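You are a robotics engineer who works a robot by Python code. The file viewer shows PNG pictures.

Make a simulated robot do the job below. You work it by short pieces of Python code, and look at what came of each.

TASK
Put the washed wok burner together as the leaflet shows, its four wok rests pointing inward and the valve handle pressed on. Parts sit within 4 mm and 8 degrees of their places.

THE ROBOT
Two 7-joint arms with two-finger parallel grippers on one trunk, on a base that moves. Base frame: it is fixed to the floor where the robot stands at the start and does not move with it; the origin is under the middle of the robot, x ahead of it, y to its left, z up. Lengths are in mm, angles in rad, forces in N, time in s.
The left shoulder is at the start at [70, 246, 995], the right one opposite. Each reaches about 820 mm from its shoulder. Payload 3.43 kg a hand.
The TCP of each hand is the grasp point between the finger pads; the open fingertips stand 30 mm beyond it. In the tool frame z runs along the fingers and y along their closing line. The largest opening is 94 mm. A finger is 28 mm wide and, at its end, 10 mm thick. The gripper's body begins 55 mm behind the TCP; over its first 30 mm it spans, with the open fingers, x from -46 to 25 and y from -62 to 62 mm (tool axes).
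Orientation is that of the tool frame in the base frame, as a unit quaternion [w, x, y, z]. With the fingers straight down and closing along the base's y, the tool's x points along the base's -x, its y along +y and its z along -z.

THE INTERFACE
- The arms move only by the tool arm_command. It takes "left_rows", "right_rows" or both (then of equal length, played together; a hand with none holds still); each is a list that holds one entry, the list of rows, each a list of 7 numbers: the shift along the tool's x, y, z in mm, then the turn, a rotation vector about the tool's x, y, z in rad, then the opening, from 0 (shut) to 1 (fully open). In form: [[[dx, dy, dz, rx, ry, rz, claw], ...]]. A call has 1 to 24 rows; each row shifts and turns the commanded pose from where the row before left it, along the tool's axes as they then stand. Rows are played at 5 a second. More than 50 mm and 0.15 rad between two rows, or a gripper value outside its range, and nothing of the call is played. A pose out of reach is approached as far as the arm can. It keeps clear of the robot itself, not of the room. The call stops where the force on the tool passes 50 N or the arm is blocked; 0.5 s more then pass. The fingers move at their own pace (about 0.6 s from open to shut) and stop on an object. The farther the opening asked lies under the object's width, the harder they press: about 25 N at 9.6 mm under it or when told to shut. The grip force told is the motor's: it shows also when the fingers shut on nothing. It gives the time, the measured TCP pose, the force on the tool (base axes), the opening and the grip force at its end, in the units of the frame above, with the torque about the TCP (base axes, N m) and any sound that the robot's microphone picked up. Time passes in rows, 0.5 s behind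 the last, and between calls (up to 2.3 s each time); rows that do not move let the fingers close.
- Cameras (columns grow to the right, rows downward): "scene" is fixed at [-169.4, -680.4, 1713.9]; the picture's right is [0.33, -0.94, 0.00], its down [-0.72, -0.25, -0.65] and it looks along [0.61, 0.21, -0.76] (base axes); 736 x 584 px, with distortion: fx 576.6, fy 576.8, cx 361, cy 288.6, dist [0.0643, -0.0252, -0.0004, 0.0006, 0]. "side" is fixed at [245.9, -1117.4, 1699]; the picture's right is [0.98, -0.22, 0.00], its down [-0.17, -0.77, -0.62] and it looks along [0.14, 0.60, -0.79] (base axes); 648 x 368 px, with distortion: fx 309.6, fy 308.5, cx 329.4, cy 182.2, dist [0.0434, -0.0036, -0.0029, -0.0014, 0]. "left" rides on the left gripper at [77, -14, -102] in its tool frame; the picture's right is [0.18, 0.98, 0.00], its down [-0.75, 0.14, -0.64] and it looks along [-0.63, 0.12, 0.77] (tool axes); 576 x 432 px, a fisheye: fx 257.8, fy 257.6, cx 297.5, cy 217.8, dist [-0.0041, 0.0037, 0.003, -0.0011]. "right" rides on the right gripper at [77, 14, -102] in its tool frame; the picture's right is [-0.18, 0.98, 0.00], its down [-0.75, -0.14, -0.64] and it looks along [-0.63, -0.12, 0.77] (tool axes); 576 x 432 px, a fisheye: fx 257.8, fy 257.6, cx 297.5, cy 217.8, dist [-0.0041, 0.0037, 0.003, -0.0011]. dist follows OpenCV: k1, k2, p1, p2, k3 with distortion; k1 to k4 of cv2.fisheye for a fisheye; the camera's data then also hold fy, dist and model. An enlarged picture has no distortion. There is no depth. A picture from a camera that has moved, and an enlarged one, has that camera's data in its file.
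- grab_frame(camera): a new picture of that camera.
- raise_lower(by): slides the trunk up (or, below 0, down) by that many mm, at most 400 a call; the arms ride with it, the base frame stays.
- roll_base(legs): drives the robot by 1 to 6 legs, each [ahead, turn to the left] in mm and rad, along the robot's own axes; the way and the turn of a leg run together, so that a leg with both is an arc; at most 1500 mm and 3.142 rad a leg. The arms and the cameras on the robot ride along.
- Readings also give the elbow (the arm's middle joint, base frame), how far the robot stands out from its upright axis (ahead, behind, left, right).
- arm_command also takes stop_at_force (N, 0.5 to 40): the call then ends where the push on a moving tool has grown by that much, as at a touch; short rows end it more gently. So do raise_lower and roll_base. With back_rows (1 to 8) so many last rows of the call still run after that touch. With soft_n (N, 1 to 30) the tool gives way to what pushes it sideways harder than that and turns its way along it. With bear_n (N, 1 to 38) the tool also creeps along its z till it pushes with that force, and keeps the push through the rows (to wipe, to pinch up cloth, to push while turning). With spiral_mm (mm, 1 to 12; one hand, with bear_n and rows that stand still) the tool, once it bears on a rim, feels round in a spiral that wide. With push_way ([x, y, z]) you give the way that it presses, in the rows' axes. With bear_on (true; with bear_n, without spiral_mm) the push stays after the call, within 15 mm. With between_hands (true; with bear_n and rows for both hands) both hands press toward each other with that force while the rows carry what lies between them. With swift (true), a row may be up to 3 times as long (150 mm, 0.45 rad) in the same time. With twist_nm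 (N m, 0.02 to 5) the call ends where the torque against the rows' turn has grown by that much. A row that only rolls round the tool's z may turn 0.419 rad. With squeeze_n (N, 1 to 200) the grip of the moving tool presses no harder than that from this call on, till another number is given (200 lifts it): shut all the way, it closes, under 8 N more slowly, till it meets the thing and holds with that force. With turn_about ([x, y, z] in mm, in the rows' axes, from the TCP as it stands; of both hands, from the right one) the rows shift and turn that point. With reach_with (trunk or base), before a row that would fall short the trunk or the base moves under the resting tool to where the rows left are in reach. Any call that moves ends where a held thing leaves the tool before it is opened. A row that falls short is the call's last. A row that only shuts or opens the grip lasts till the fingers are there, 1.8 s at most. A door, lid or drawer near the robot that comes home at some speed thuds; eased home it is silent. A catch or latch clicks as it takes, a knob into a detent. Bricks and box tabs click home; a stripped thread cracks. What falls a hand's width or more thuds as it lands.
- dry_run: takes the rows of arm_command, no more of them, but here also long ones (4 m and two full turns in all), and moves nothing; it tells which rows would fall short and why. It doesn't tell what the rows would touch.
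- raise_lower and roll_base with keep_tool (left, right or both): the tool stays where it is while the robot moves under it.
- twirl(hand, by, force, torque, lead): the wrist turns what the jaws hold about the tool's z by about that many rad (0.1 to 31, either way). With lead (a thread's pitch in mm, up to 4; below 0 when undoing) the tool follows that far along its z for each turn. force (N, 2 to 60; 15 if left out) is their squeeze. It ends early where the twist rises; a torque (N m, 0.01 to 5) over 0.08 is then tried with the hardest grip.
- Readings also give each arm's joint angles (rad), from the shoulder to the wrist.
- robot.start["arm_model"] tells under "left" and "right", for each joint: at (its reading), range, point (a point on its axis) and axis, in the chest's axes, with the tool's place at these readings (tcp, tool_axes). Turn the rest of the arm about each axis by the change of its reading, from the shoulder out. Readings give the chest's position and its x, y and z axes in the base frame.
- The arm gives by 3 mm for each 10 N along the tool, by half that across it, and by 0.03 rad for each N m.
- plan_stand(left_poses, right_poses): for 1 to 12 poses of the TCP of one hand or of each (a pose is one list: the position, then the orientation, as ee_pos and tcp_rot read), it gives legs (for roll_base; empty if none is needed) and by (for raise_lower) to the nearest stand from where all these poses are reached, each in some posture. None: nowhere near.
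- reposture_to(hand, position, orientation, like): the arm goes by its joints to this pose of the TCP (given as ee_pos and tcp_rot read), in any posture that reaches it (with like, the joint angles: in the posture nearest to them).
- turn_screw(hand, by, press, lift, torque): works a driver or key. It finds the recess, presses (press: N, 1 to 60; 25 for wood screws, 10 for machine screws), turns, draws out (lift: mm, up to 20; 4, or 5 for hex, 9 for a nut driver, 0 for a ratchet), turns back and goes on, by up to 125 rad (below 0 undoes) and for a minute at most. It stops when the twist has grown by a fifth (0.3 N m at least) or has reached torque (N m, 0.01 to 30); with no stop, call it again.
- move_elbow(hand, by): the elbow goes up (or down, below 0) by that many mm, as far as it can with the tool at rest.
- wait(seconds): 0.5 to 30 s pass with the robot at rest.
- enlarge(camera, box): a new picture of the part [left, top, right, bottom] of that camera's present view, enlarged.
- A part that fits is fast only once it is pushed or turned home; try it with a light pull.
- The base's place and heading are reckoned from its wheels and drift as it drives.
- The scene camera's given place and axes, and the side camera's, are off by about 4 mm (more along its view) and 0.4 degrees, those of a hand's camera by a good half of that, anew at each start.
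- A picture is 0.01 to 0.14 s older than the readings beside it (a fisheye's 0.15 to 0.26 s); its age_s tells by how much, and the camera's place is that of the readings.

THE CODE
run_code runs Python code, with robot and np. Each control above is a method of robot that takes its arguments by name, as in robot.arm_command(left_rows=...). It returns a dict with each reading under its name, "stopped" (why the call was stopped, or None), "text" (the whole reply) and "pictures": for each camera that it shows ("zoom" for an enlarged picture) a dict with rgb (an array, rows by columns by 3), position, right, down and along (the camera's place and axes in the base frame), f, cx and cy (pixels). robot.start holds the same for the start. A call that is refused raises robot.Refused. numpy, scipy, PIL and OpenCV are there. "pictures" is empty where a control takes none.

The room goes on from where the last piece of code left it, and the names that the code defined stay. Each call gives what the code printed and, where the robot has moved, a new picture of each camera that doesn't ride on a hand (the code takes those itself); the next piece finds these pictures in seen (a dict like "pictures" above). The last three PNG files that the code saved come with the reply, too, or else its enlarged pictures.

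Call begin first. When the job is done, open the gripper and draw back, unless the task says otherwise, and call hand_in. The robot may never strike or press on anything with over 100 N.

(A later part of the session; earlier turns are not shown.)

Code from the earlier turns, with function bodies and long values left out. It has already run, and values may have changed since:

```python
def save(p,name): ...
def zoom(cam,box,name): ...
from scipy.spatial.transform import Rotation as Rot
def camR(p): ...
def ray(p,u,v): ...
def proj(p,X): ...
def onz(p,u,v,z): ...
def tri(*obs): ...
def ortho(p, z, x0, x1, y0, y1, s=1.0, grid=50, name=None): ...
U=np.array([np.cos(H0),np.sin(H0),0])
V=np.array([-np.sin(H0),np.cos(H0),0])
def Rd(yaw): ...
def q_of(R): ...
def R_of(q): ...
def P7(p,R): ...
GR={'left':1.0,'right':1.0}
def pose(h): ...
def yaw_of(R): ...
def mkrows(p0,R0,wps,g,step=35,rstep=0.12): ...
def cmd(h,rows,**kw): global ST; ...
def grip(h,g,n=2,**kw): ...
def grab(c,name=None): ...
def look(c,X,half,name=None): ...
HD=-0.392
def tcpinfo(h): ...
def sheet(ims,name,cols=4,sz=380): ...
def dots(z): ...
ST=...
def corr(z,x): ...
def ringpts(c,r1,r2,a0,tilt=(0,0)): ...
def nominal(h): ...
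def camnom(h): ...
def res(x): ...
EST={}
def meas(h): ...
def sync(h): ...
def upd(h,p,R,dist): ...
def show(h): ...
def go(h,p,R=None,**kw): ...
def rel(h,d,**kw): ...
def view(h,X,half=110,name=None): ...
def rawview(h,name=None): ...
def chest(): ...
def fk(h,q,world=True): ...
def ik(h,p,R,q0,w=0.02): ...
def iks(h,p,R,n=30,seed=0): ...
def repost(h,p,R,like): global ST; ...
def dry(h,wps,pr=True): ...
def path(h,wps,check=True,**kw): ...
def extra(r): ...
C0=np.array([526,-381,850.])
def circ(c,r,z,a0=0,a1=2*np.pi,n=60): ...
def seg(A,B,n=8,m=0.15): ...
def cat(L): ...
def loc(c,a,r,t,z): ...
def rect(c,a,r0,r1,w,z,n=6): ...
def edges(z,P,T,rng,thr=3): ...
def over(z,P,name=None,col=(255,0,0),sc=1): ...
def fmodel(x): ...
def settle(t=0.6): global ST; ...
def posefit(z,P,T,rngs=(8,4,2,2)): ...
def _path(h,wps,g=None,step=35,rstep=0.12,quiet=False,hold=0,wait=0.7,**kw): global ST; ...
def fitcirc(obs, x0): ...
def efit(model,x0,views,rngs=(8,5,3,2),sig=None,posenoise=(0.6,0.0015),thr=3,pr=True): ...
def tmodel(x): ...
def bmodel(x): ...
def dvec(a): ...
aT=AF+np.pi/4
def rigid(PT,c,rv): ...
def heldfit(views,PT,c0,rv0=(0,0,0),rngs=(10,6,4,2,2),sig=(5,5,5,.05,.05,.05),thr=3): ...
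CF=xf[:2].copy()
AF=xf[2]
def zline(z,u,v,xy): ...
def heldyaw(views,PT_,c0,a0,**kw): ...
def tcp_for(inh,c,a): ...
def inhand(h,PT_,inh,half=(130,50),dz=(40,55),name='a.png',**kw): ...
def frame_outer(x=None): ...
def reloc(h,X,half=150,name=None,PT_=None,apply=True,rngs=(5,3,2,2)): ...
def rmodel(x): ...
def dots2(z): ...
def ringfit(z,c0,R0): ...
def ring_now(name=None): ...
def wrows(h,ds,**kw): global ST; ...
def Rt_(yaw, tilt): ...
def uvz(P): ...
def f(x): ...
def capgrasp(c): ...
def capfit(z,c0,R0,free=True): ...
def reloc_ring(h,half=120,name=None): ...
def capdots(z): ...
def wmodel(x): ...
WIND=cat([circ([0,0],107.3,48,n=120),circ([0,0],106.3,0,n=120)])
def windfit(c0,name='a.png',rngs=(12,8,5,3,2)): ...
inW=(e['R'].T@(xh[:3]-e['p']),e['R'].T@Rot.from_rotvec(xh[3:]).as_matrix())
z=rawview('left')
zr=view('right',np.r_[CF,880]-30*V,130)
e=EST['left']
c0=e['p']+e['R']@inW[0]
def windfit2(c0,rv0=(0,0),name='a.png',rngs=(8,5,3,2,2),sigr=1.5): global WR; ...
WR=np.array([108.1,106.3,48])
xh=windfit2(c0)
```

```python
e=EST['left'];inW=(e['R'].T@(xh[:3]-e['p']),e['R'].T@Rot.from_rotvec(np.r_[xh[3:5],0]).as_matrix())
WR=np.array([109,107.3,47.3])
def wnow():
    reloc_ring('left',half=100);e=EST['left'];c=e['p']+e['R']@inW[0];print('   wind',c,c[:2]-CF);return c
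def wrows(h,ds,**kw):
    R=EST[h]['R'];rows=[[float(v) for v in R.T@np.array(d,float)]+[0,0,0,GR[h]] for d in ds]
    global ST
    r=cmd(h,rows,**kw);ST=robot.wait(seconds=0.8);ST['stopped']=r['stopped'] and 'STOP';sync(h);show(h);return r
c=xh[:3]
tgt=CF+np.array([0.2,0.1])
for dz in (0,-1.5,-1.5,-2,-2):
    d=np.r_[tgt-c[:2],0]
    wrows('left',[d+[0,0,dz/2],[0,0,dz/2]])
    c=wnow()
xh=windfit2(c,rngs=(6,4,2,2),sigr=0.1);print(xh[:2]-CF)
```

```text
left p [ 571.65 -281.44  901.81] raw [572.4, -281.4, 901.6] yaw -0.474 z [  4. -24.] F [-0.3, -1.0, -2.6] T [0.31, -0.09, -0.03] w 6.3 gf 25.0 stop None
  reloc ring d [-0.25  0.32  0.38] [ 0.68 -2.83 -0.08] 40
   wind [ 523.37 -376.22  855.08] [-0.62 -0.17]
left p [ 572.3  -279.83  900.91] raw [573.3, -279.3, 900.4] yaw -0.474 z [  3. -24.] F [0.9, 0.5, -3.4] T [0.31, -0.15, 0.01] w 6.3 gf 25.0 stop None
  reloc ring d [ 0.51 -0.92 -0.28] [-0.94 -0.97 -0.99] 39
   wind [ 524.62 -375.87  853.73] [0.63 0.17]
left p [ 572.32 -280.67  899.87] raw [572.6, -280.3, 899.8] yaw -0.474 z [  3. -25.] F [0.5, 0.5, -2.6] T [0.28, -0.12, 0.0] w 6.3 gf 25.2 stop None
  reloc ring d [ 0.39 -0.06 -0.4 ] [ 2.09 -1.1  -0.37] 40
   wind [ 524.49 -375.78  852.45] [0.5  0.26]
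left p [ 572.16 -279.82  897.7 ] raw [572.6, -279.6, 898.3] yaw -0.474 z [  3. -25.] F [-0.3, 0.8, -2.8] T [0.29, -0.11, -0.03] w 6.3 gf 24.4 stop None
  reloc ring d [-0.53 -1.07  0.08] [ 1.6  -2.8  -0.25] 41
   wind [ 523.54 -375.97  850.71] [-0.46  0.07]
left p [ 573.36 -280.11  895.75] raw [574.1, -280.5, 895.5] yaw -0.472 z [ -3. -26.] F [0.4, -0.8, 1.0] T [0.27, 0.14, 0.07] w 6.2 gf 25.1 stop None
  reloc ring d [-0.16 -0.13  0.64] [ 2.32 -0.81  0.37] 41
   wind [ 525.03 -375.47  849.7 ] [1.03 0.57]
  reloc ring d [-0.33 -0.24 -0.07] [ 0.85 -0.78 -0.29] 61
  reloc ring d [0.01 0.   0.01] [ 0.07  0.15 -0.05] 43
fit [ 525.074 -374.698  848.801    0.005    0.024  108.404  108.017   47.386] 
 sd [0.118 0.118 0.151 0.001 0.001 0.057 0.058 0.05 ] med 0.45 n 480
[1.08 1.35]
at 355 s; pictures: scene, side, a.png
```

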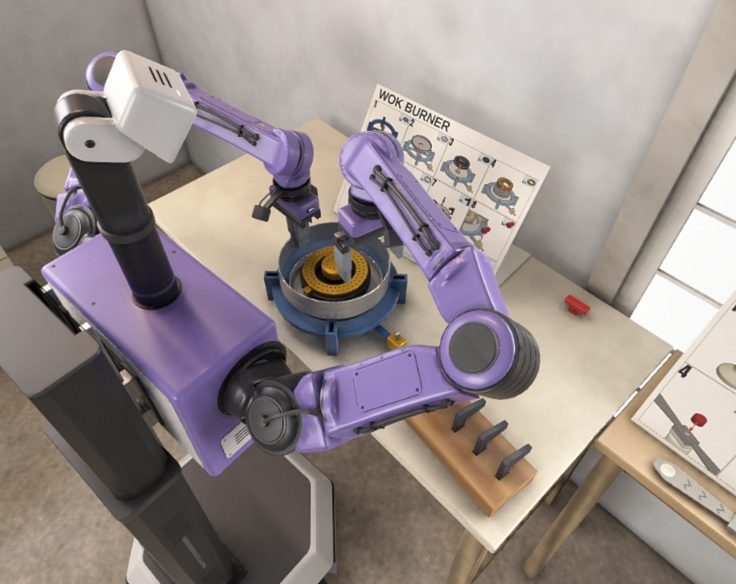

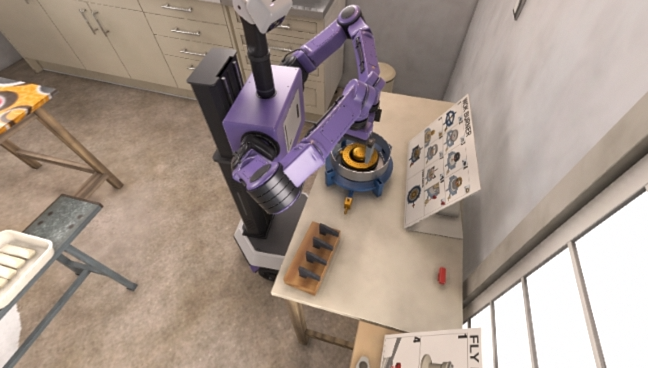

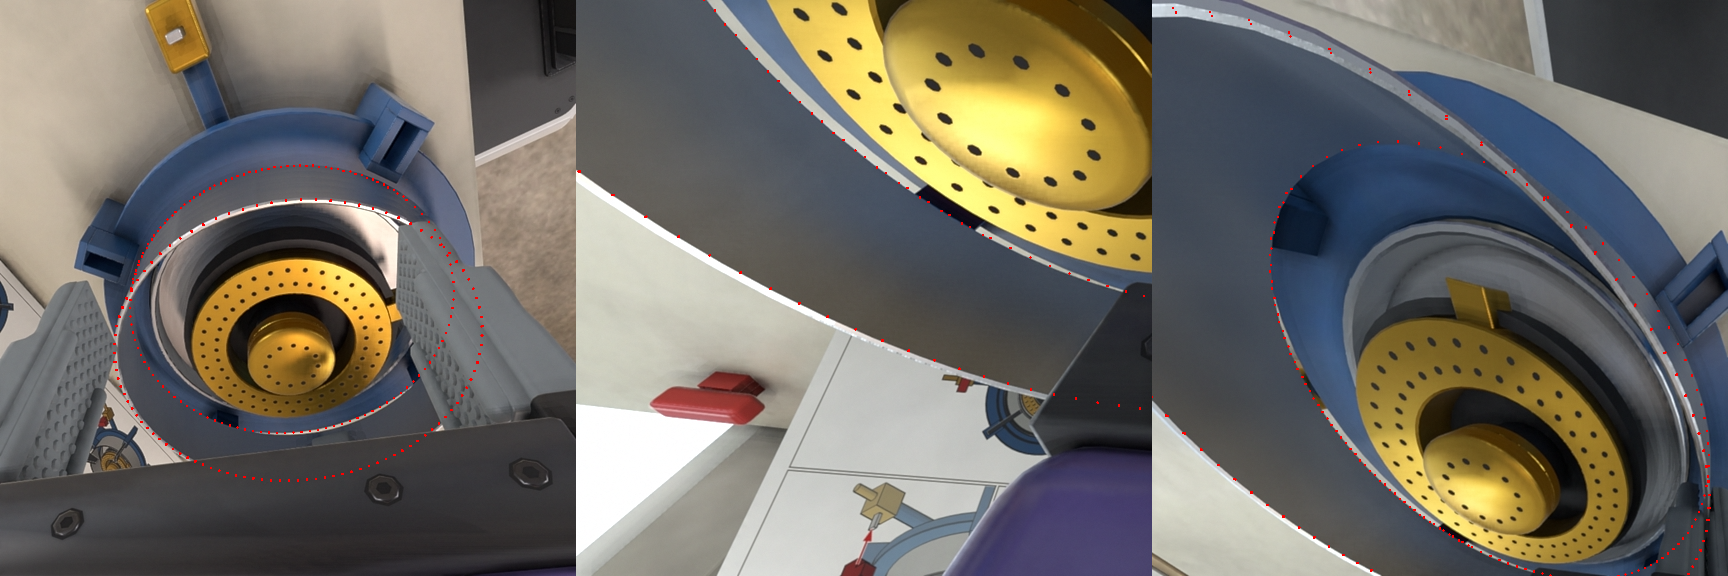

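```python
for i in range(4):
    wrows('left',[[0,-0.45,0.15]])
    c=wnow()
    if ST['left_contact_force'][2]<-1.8 and ST['left_torque'][1]<-0.05: break
```

```text
left p [ 573.32 -280.12  895.76] raw [574.0, -280.5, 895.5] yaw -0.472 z [ -3. -26.] F [0.8, -0.9, 0.1] T [0.28, 0.16, 0.1] w 6.2 gf 24.9 stop None
  reloc ring d [-0.13 -0.22  0.49] [ 1.99 -0.31  0.44] 40
   wind [ 524.93 -375.55  849.59] [0.93 0.5 ]
left p [ 572.68 -280.49  896.48] raw [572.7, -280.9, 897.1] yaw -0.474 z [ -3. -24.] F [0.4, -0.6, 1.0] T [0.31, 0.14, -0.01] w 6.2 gf 25.1 stop None
  reloc ring d [ 0.37 -0.17 -0.07] [ 2.02 -0.57  0.07] 41
   wind [ 524.64 -375.72  849.59] [0.64 0.33]
left p [ 572.67 -280.49  896.48] raw [572.7, -280.9, 897.1] yaw -0.474 z [ -3. -25.] F [0.5, -0.2, 1.2] T [0.34, 0.12, -0.02] w 6.2 gf 24.6 stop None
  reloc ring d [ 0.35 -0.16 -0.17] [ 1.63 -0.46  0.16] 41
   wind [ 524.62 -375.74  849.54] [0.62 0.31]
left p [ 572.6  -281.13  896.02] raw [572.7, -281.3, 897.0] yaw -0.476 z [ -5. -23.] F [-0.5, 0.4, 1.1] T [0.33, 0.14, -0.07] w 6.2 gf 24.9 stop None
  reloc ring d [0.38 0.07 0.4 ] [ 1.37 -2.98  0.04] 42
   wind [ 524.42 -375.96  849.46] [0.42 0.08]
at 359 s; pictures: scene, side, 794_zoom.png, 799_zoom.png, 804_zoom.png
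```

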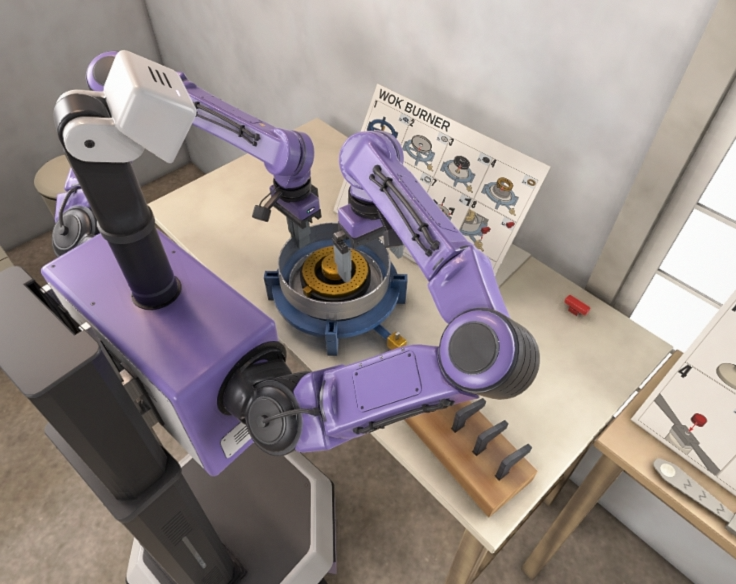

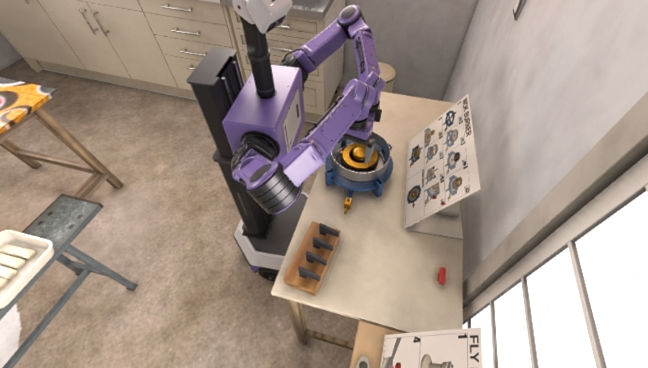

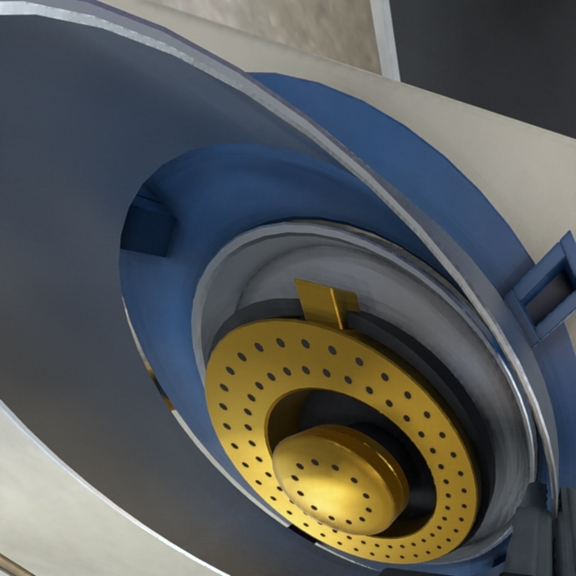

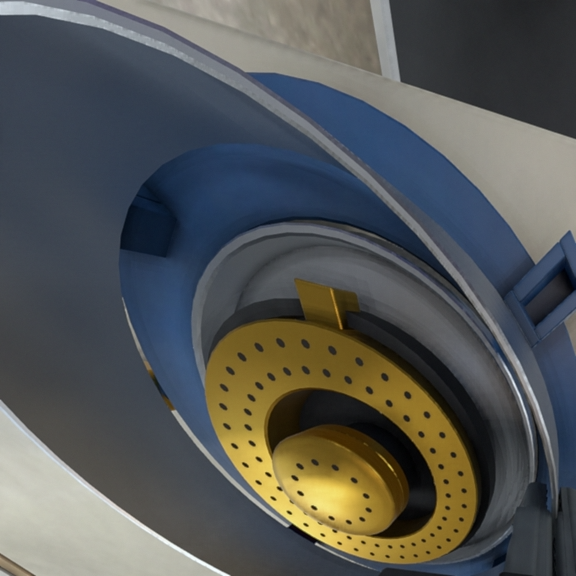

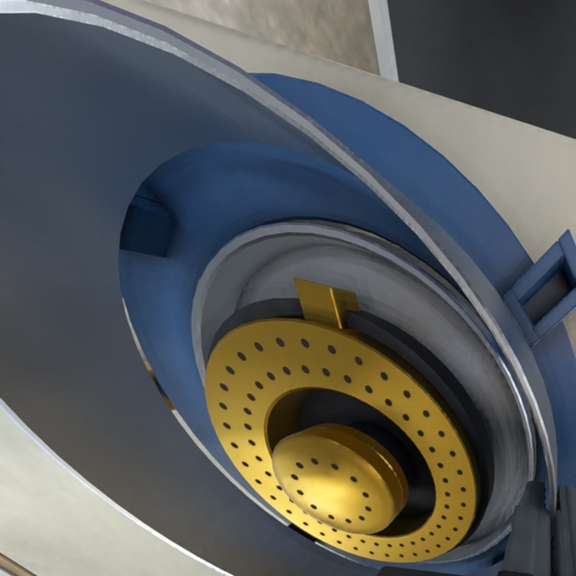

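```python
for i in range(3):
    wrows('left',[[0.3,-1.0,0.0]])
    c=wnow()
    if ST['left_contact_force'][2]<-1.5 and ST['left_torque'][1]<-0.03: break
z=rawview('left','a.png')
```

```text
left p [ 572.74 -281.45  895.91] raw [572.9, -281.6, 896.9] yaw -0.476 z [ -5. -22.] F [-0.6, 1.3, 0.8] T [0.4, 0.16, -0.11] w 6.2 gf 25.0 stop None
  reloc ring d [ 0.49 -0.12  0.15] [ 1.06 -1.23 -0.79] 41
   wind [ 524.47 -376.42  849.21] [ 0.48 -0.38]
left p [ 573.64 -283.94  896.33] raw [573.7, -284.1, 896.8] yaw -0.473 z [  0. -26.] F [-0.7, 0.4, -2.3] T [0.27, -0.11, -0.01] w 6.3 gf 25.1 stop None
  reloc ring d [ 0.19  0.32 -0.71] [-0.04 -2.4  -0.91] 43
   wind [ 525.68 -378.84  848.87] [ 1.69 -2.8 ]
at 362 s; pictures: scene, side, a.png
```

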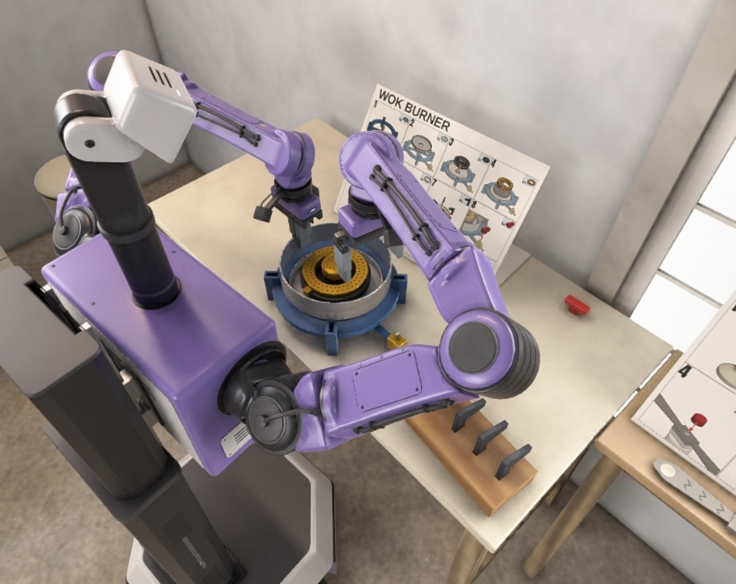

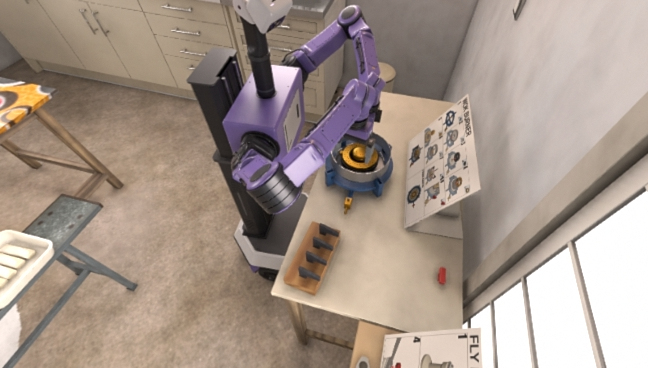

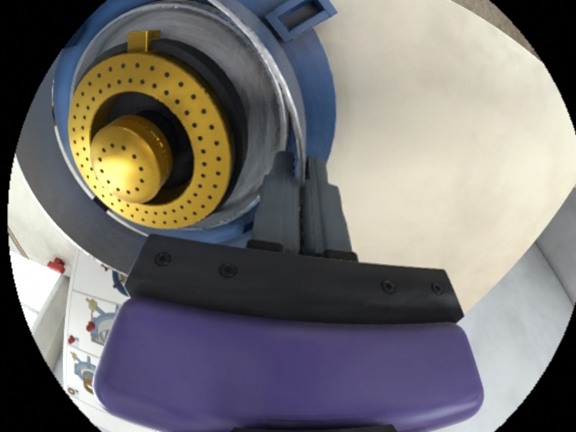

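```python
r=wrows('left',[[-0.3,0.5,-1.0]]*2+[[0,0,-1.2]]*20,stop_at_force=3.5)
c=wnow()
xh=windfit2(c,rngs=(8,6,4,2,2),sigr=0.1);print(xh[:2]-CF)
```

```text
>> stopped in row 20 (left hand): the force on the tool changed by as much as was asked; the commanded pose now lies on the row's line, as far along as the tool got
left p [ 573.17 -283.06  876.75] raw [573.5, -282.7, 877.2] yaw -0.475 z [ -4. -33.] F [-0.4, 0.2, -1.7] T [0.13, -0.19, -0.03] w 6.2 gf 24.8 stop STOP
  reloc ring d [-0.07 -0.15 -0.03] [ 1.7  -4.55  0.57] 42
   wind [ 524.74 -378.64  830.62] [ 0.75 -2.59]
  reloc ring d [0.24 0.3  0.1 ] [-1.01  0.48  0.37] 60
  reloc ring d [-0.    0.02  0.04] [-0.01 -0.41  0.03] 41
fit [ 524.675 -377.694  829.563   -0.009    0.013  108.517  107.829   47.288] 
 sd [0.125 0.122 0.156 0.001 0.001 0.06  0.058 0.062] med 0.69 n 489
[ 0.68 -1.65]
at 367 s; pictures: scene, side, a.png
```

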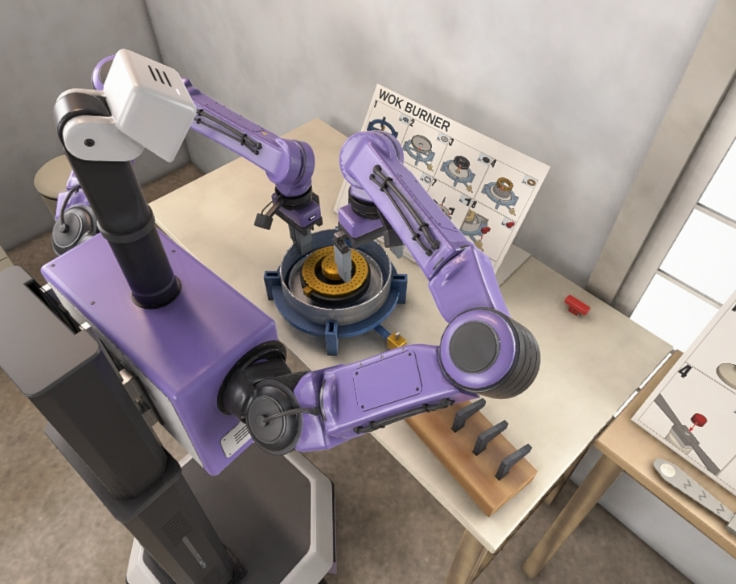

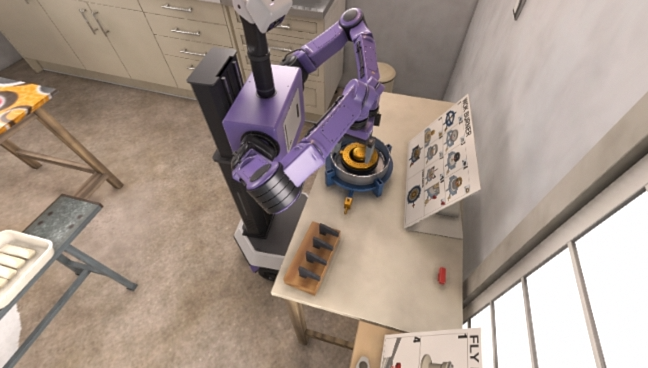

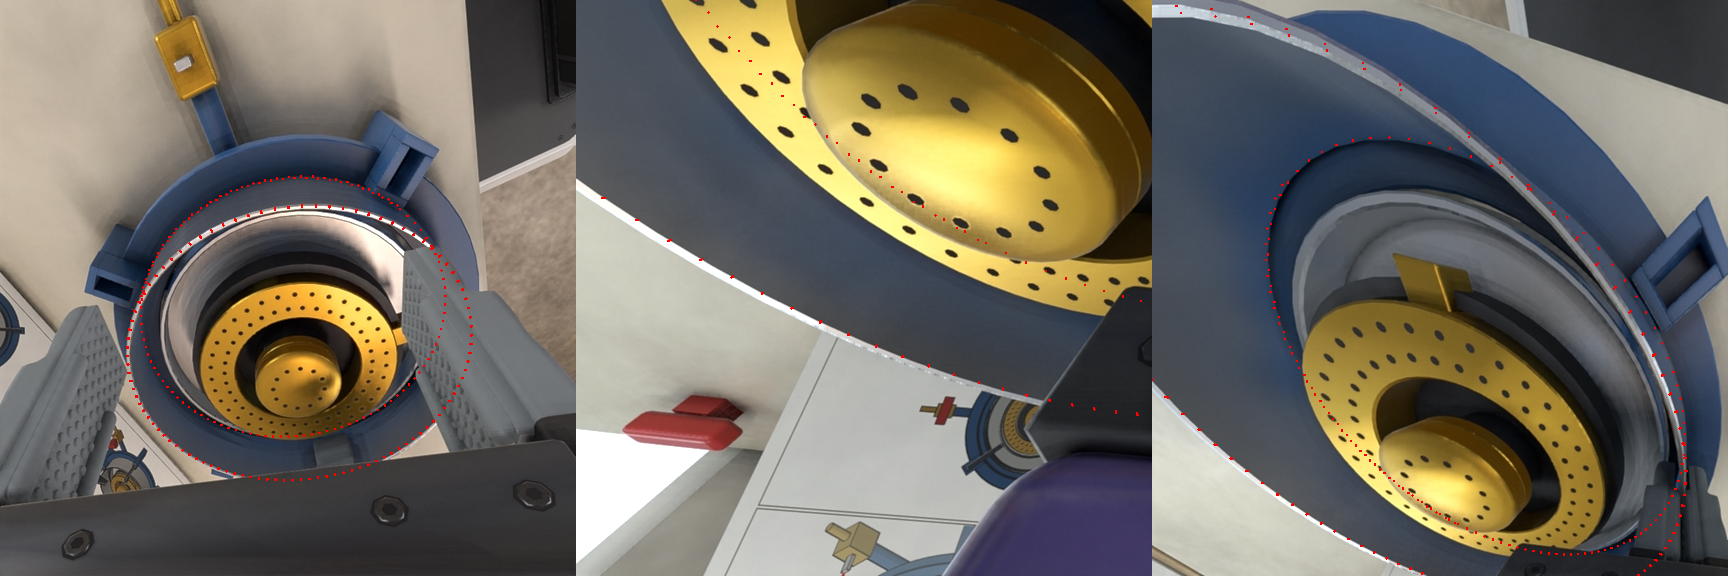

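```python
wrows('left',[[0,0,-0.8]])
grip('left',0.2,n=3);settle();sync('left')
rel('left',[0,0,50],step=8)
path('left',[(EST['left']['p']+[0,0,50],None),([680,-60,1000],HD)],g=0.5)
go('right',[535,-385,1000],HD)
zc=reloc('right',C0,half=150)
def m(x):
    W=cat([circ([0,0],x[5],47.3,n=100),circ([0,0],x[6],47.3,n=100)]);return rigid(W,x[:3],np.r_[x[3:5],0])
x,_=efit(m,[524.6,-377.3,830.3,0,0,109,107.3],[zc],rngs=(3,2,2),sig=(3,3,2,.02,.02,.5,.5),posenoise=(0.05,0.0001))
over(zc,m(x)[0],'a.png',sc=1.5)
```

```text
left p [ 573.74 -281.67  876.93] raw [574.0, -281.7, 876.3] yaw -0.475 z [ -1. -36.] F [0.3, 0.8, -1.2] T [0.12, -0.26, -0.01] w 6.2 gf 24.9 stop None
left p [ 573.74 -281.67  876.93] raw [572.4, -283.3, 875.8] yaw -0.475 z [ -1. -36.] F [0.1, -0.2, -0.1] T [-0.05, -0.01, 0.04] w 19.0 gf 0.1 stop None
left p [ 572.48 -283.9   925.56] raw [573.3, -283.6, 925.8] yaw -0.476 z [ -4. -26.] F [-0.3, 0.1, 1.1] T [-0.01, 0.01, -0.01] w 19.0 gf 0.0 stop None
left p [679.94 -59.14 999.64] raw [680.6, -58.9, 999.6] yaw -0.394 z [-1. -3.] F [1.1, 0.7, -0.7] T [-0.05, 0.04, -0.01] w 47.1 gf 0.0 stop None
right p [ 534.84 -383.3   999.86] raw [535.1, -381.6, 999.8] yaw -0.392 z [1. 1.] F [0.2, 0.5, 0.1] T [-0.01, -0.01, -0.03] w 94.2 gf 0.0 stop None
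  reloc d [ 0.25 -0.41 -0.43] [-0.37 -0.11 -0.56]
fit [ 524.034 -377.371  827.72    -0.004    0.006  108.747  107.225] 
 sd [0.198 0.14  0.712 0.004 0.004 0.336 0.331] med 0.50 n 190
at 379 s; pictures: scene, side, a.png
```

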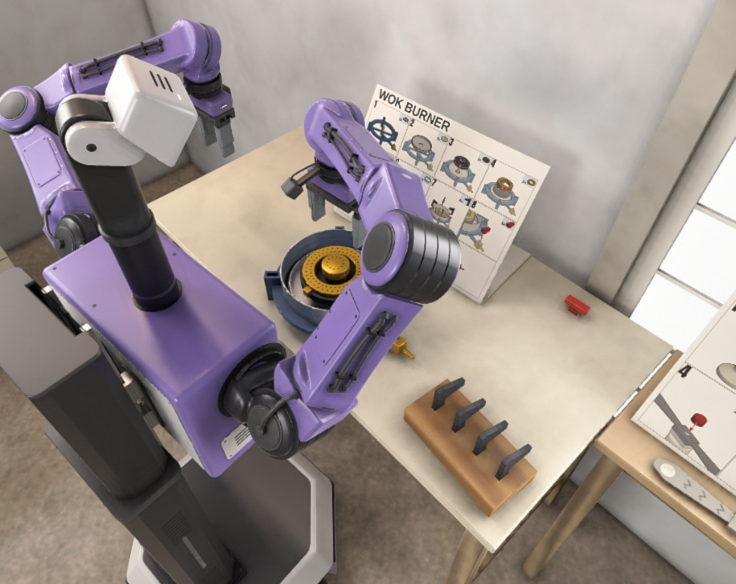

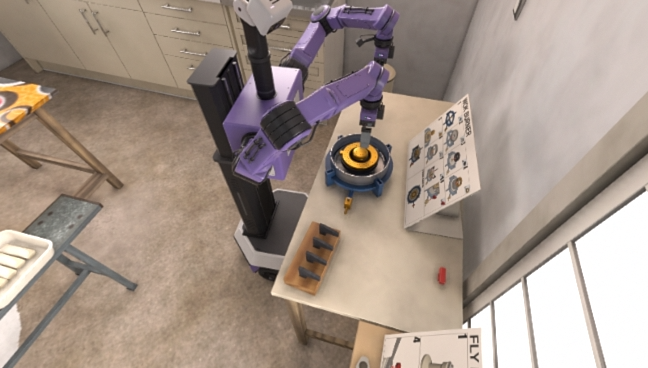

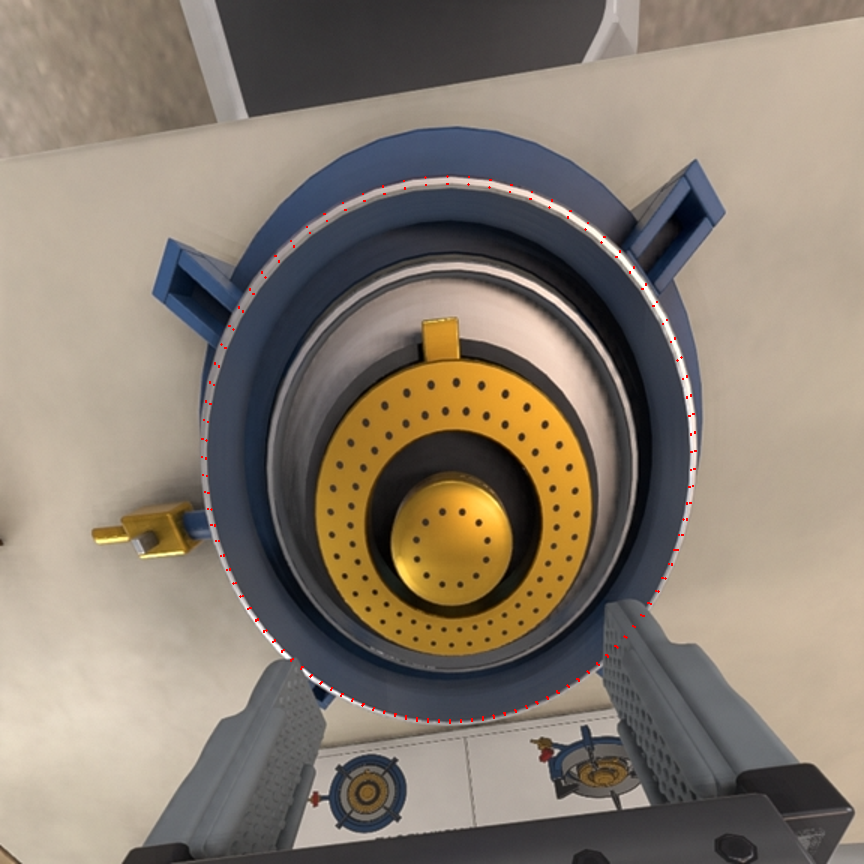

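```python
XR=np.array([310,-715,850.])
SV=[]
for R,p in [(Rd(-0.6),[400,-640,975]),(Rd(-0.6),[335,-735,975]),(Rt_(-1.9,0.3),[370,-600,960]),(Rd(-1.3),[340,-760,960])]:
    try: go('right',p,R,rstep=0.14)
    except RuntimeError as e: print(e);continue
    print(ST['right_joint angles'])
    SV.append(view('right',XR,120))
sheet(SV,'a.png',2,576)
```

```text
right p [ 400.02 -640.82  976.46] raw [400.6, -640.8, 976.9] yaw -0.598 z [-4. -4.] F [-0.4, -0.1, -0.2] T [-0.01, 0.0, 0.0] w 94.2 gf 0.0 stop None
[2.669, 1.356, 0.963, 2.154, -0.253, -2.361, 1.874]
right p [ 335.   -734.6   973.58] raw [334.4, -733.5, 972.3] yaw -0.598 z [ 1. -1.] F [0.1, -0.8, -0.4] T [0.02, 0.03, -0.01] w 94.2 gf 0.3 stop None
[2.019, 1.667, 1.67, 2.084, -0.017, -2.869, 1.984]
right hand would fall short: row 3 (row 3: joint 1, 7 at its end (1 is at the shoulder); short by 39.0 mm and 0.384 rad; another posture of the arm reaches the last pose; with reach_with the robot looks for a place from which the rows are in reach)
right p [ 339.89 -759.04  959.61] raw [340.3, -758.4, 960.1] yaw -1.302 z [-2.  0.] F [0.3, 0.1, 0.3] T [-0.02, 0.03, 0.0] w 94.2 gf 0.1 stop None
[1.951, 1.665, 1.682, 2.018, -0.188, -2.745, 2.492]
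at 388 s; pictures: scene, side, a.png
```

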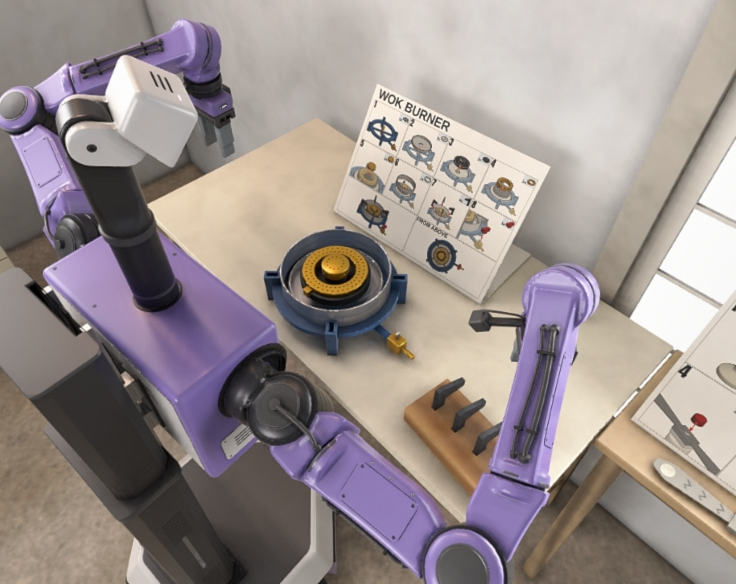

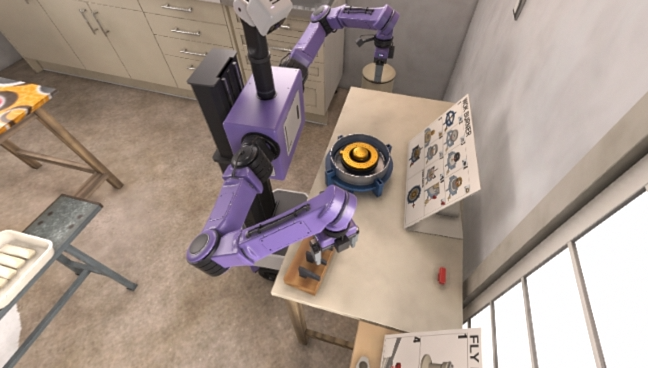

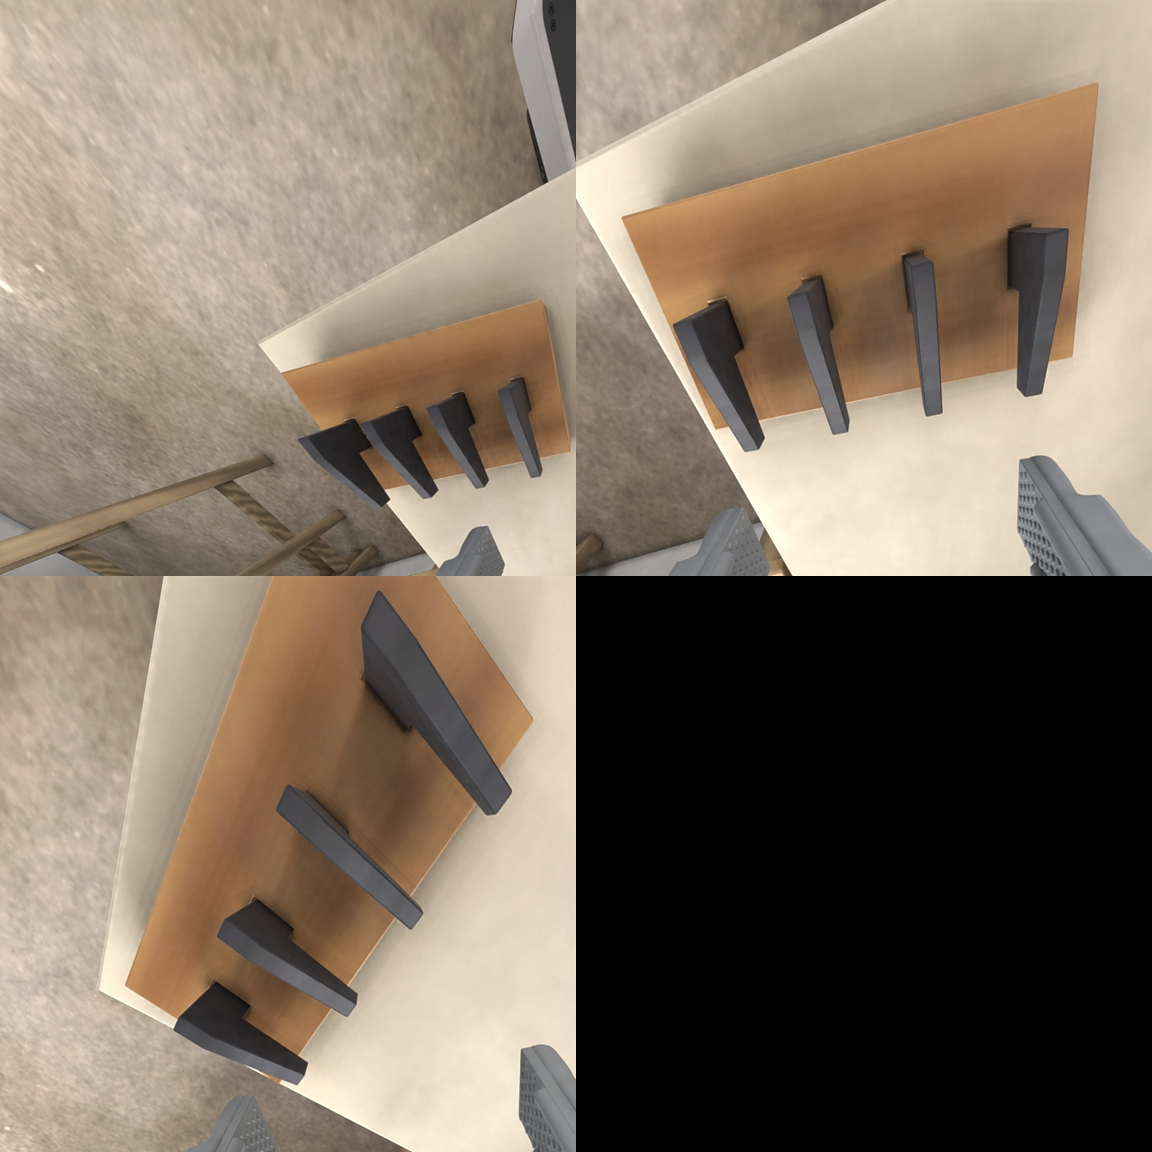

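```python
RP=[((481,229),(370,34),(453.5,395),(502,227)),((346,263.5),(283.5,221.5),(357.5,414.5),(417.5,344)),((221.5,294.5),(222,350.5),(265,432.5),(353,432.5)),((106.5,322.5),(178,446.5),(178,448),(301.5,502.5))]
REST0=[]
for b1,b2,t1,t2 in RP:
    B,eb=tri((SV[1],*b1),(SV[2],*b2));T,et=tri((SV[1],*t1),(SV[2],*t2));d=T-B
    print(B,eb,T,et,'len %.1f ang %.3f'%(np.linalg.norm(d[:2]),np.arctan2(d[1],d[0])));REST0.append((B,T))
print('rack',tri((SV[1],47,217),(SV[2],125,409),(SV[0],284,372)),tri((SV[1],496,356),(SV[2],533,143),(SV[0],570,451)))
print('slot back',tri((SV[1],433,229),(SV[2],361,103)),'front',tri((SV[1],432,289),(SV[2],407,156)))
z=zoom('side',[285,255,335,290],'a.png')
z=zoom('scene',[345,185,405,235],'b.png')
z=zoom('scene',[450,192,480,216],'c.png')
```

```text
[ 323.33 -632.79  874.  ] [0.7, 0.7] [ 375.32 -669.18  855.87] [0.4, 0.4] len 63.5 ang -0.611
[ 295.99 -674.53  873.08] [0.3, 0.3] [ 348.78 -709.71  855.7 ] [0.3, 0.3] len 63.4 ang -0.588
[ 268.18 -716.25  873.14] [0.1, 0.1] [ 321.78 -751.26  853.48] [0.3, 0.3] len 64.0 ang -0.579
[ 240.04 -758.68  871.48] [0.1, 0.1] [ 293.91 -792.44  853.17] [0.2, 0.2] len 63.6 ang -0.560
rack (array([ 187.48, -762.24,  812.4 ]), [0.2, 1.4, 1.2]) (array([ 389.81, -640.17,  818.63]), [0.6, 1.0, 0.4])
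slot back (array([ 318.82, -636.66,  825.39]), [0.6, 0.6]) front (array([ 337.98, -649.15,  824.63]), [0.2, 0.2])
at 388 s; pictures: a.png, b.png, c.png
```

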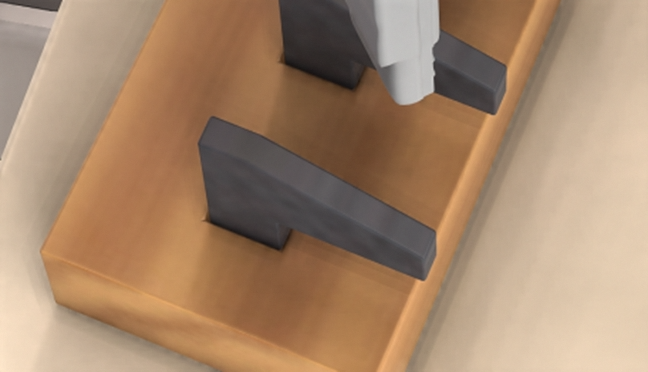

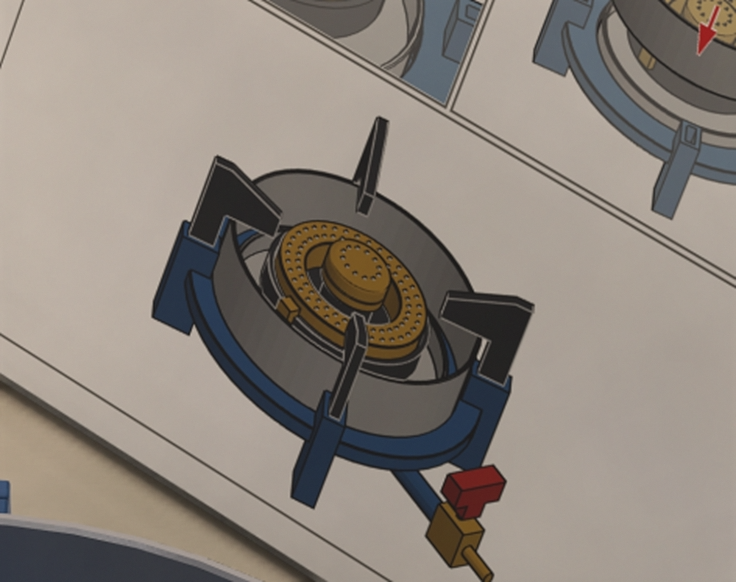

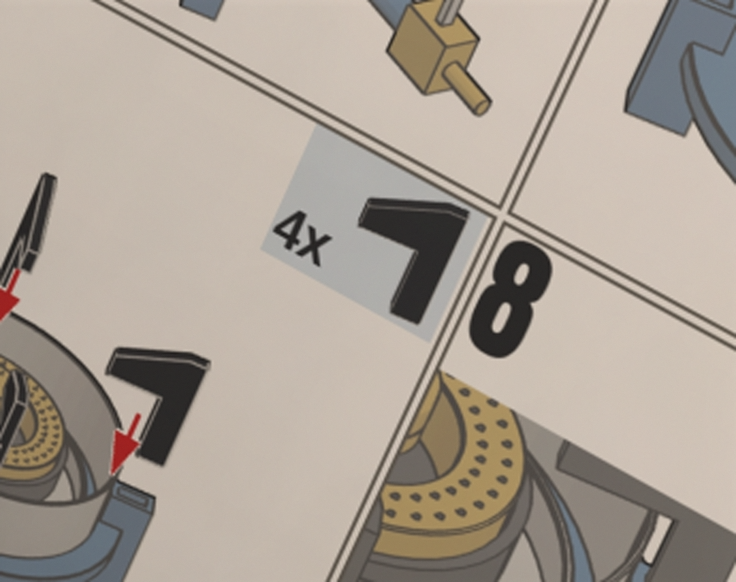

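```python
go('right',[400,-700,980],-0.6)
ST=robot.raise_lower(by=120);extra(ST);settle();sync('left');sync('right');show('right');print(ST['right_joint angles'],ST['right_elbow'])
try:
    ST=robot.move_elbow(hand='right',by=60);extra(ST);settle();sync('right');show('right');print(ST['right_joint angles'],ST['right_elbow'])
except Exception as ex: print(ex)
SA=[AF+k*np.pi/2 for k in range(4)]
def sock(k,z=853.2): return loc(CF,SA[k],126.2,0,z)
YS={0:SA[0]+np.pi,1:SA[1]-np.pi,2:SA[2]-np.pi,3:SA[3]-np.pi}
for k in range(4):
    print(k,sock(k),YS[k])
    dry('right',[([333,-640,900],-0.6),([333,-640,1000],-0.6),([480,-560,1000],(YS[k]-0.6)/2),(sock(k,1000),float(YS[k])),(sock(k,905),None)])
```

```text
right p [ 400.53 -699.9   980.53] raw [400.4, -699.4, 980.6] yaw -0.601 z [-1. -1.] F [0.3, -0.7, -0.3] T [0.01, 0.01, -0.01] w 94.2 gf 0.1 stop None
right p [ 401.15 -699.97 1101.82] raw [400.9, -699.4, 1101.1] yaw -0.600 z [-1. -1.] F [0.0, -0.4, 0.6] T [-0.02, -0.02, 0.03] w 94.2 gf 0.0 stop None
[1.911, 1.431, 1.747, 2.009, -0.147, -2.695, 1.995] [102.5, -744.6, 1141.1]
right p [ 401.14 -700.04 1102.02] raw [400.9, -699.5, 1101.3] yaw -0.601 z [-1. -1.] F [-0.4, 0.1, -0.5] T [0.03, 0.01, -0.02] w 94.2 gf 0.0 stop None
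[2.929, 1.356, 0.646, 2.011, -0.305, -2.356, 1.672] [85.4, -735.6, 1188.1]
0 [ 644.25 -337.77  853.2 ] 3.449723522066262
every row is in reach
1 [ 485.72 -255.79  853.2 ] -1.2626654583184278
every row is in reach
2 [ 403.74 -414.32  853.2 ] 0.30813086847646876
every row is in reach
3 [ 562.27 -496.3   853.2 ] 1.8789271952713653
every row is in reach
at 395 s; pictures: scene, side
```

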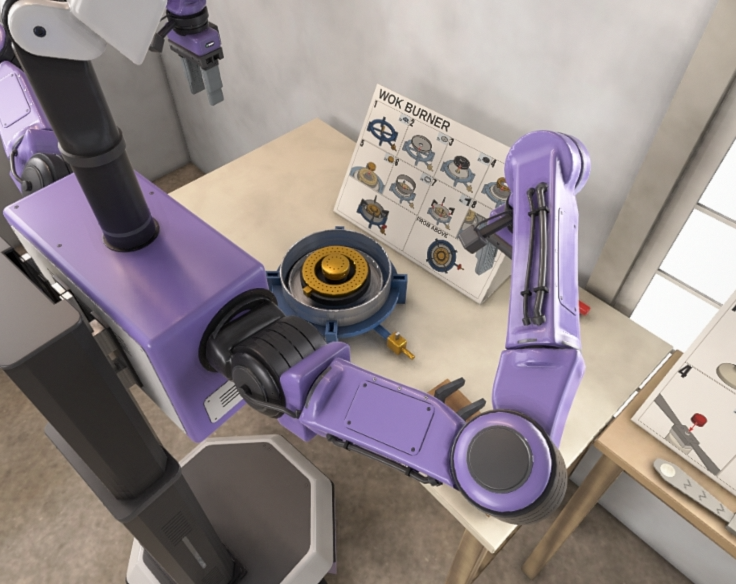

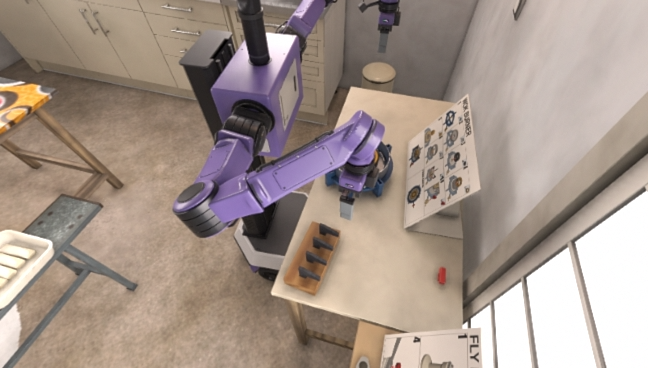

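```python
def rinfo(i):
    B,T=REST0[i];d=T-B;return B,float(np.arctan2(d[1],d[0]))
B,th=rinfo(0)
pg=B+13*dvec(th)
go('right',pg*[1,1,0]+[0,0,960],th,g=0.32)
go('right',pg*[1,1,0]+[0,0,918],th,step=12)
print(ST['right_joint angles'])
v1=view('right',B+25*dvec(th)+[0,0,-20],65,'a.png')
```

```text
right p [ 332.81 -640.38  959.48] raw [332.1, -640.3, 958.8] yaw -0.610 z [2. 4.] F [0.2, -0.2, 0.0] T [-0.01, -0.01, 0.06] w 30.0 gf 0.0 stop None
right p [ 334.28 -640.02  917.77] raw [334.4, -639.4, 917.7] yaw -0.610 z [1. 2.] F [-0.6, 0.2, 0.5] T [0.02, 0.01, 0.01] w 30.0 gf 0.0 stop None
[2.538, 1.983, 0.66, 2.508, -0.892, -2.339, 1.747]
at 399 s; pictures: scene, side, a.png
```

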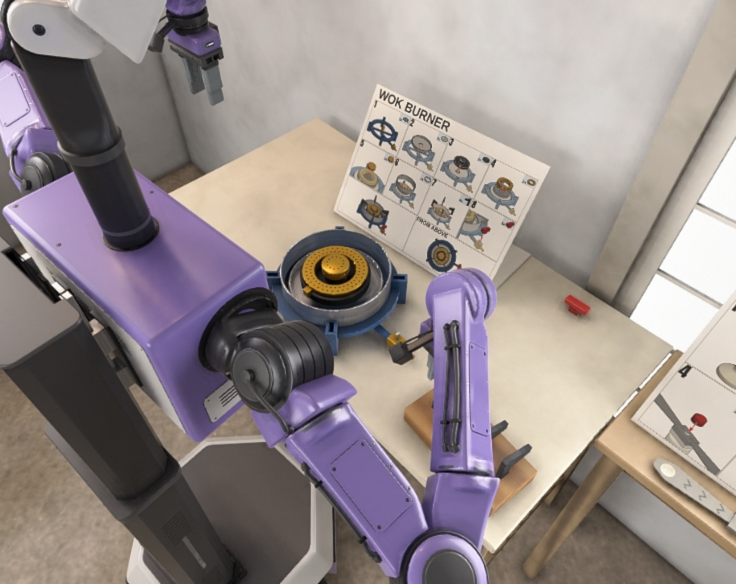

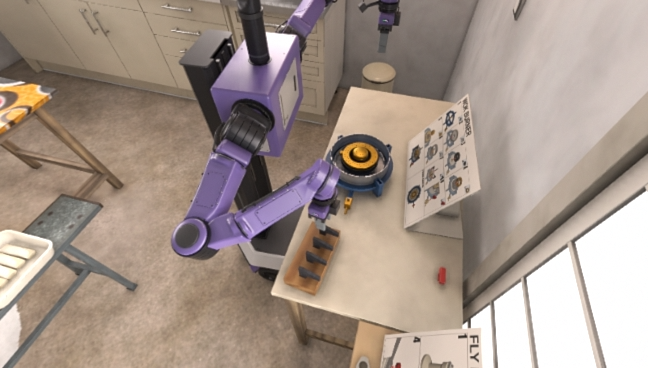

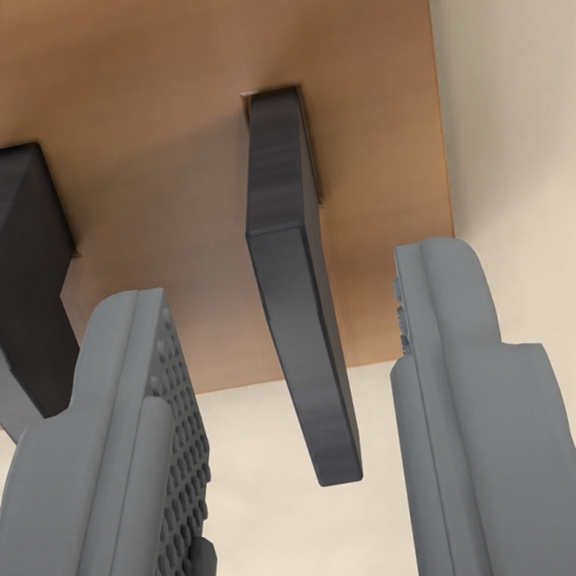

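```python
print(tri((SV[1],481,229),(SV[2],370,34),(v1,275,231)),tri((SV[1],453.5,395),(SV[2],502,227),(v1,341,484)))
print('thick',np.linalg.norm(onz(v1,246,235,873.5)-onz(v1,304,226,873.5)),'slot',onz(v1,241,94,824.5),onz(v1,299,85,824.5),onz(v1,323,204,824.5))
B1=onz(v1,275,231,873.5);T1=onz(v1,341,484,855.3);th=float(np.arctan2(*(T1-B1)[[1,0]]));print(B1,T1,th)
pg=B1+13*dvec(th)
r=go('right',pg*[1,1,0]+[0,0,878],th,step=6,stop_at_force=3,g=0.28)
assert not r['stopped']
v2=view('right',B1+15*dvec(th)+[0,0,-20],75)
grip('right',0.0,n=4);settle();sync('right');show('right')
v3=view('right',B1+15*dvec(th)+[0,0,-20],75)
sheet([v2,v3],'a.png',2,576)
```

```text
(array([ 323.36, -633.22,  875.88]), [0.8, 0.7, 0.4]) (array([ 375.83, -668.97,  855.48]), [0.7, 0.5, 0.8])
thick 8.642581067973687 slot [ 317.47 -635.73  824.5 ] [ 323.81 -627.29  824.5 ] [ 342.93 -639.75  824.5 ]
[ 324.53 -634.    873.5 ] [ 376.76 -668.82  855.3 ] -0.5880818158065456
right p [ 335.86 -641.08  877.78] raw [336.8, -640.4, 877.3] yaw -0.591 z [-2. -3.] F [0.0, -0.4, -0.3] T [0.01, -0.01, 0.02] w 26.9 gf 0.0 stop None
right p [ 335.86 -641.08  877.78] raw [336.9, -640.3, 877.3] yaw -0.591 z [-2. -3.] F [-0.3, 0.6, 0.4] T [0.03, -0.01, 0.02] w 8.4 gf 25.3 stop None
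right p [ 336.55 -640.8   877.46] raw [336.8, -640.3, 877.3] yaw -0.594 z [-4. -6.] F [-0.6, 0.2, 0.4] T [0.07, 0.0, 0.03] w 8.4 gf 25.0 stop None
at 404 s; pictures: scene, side, a.png
```

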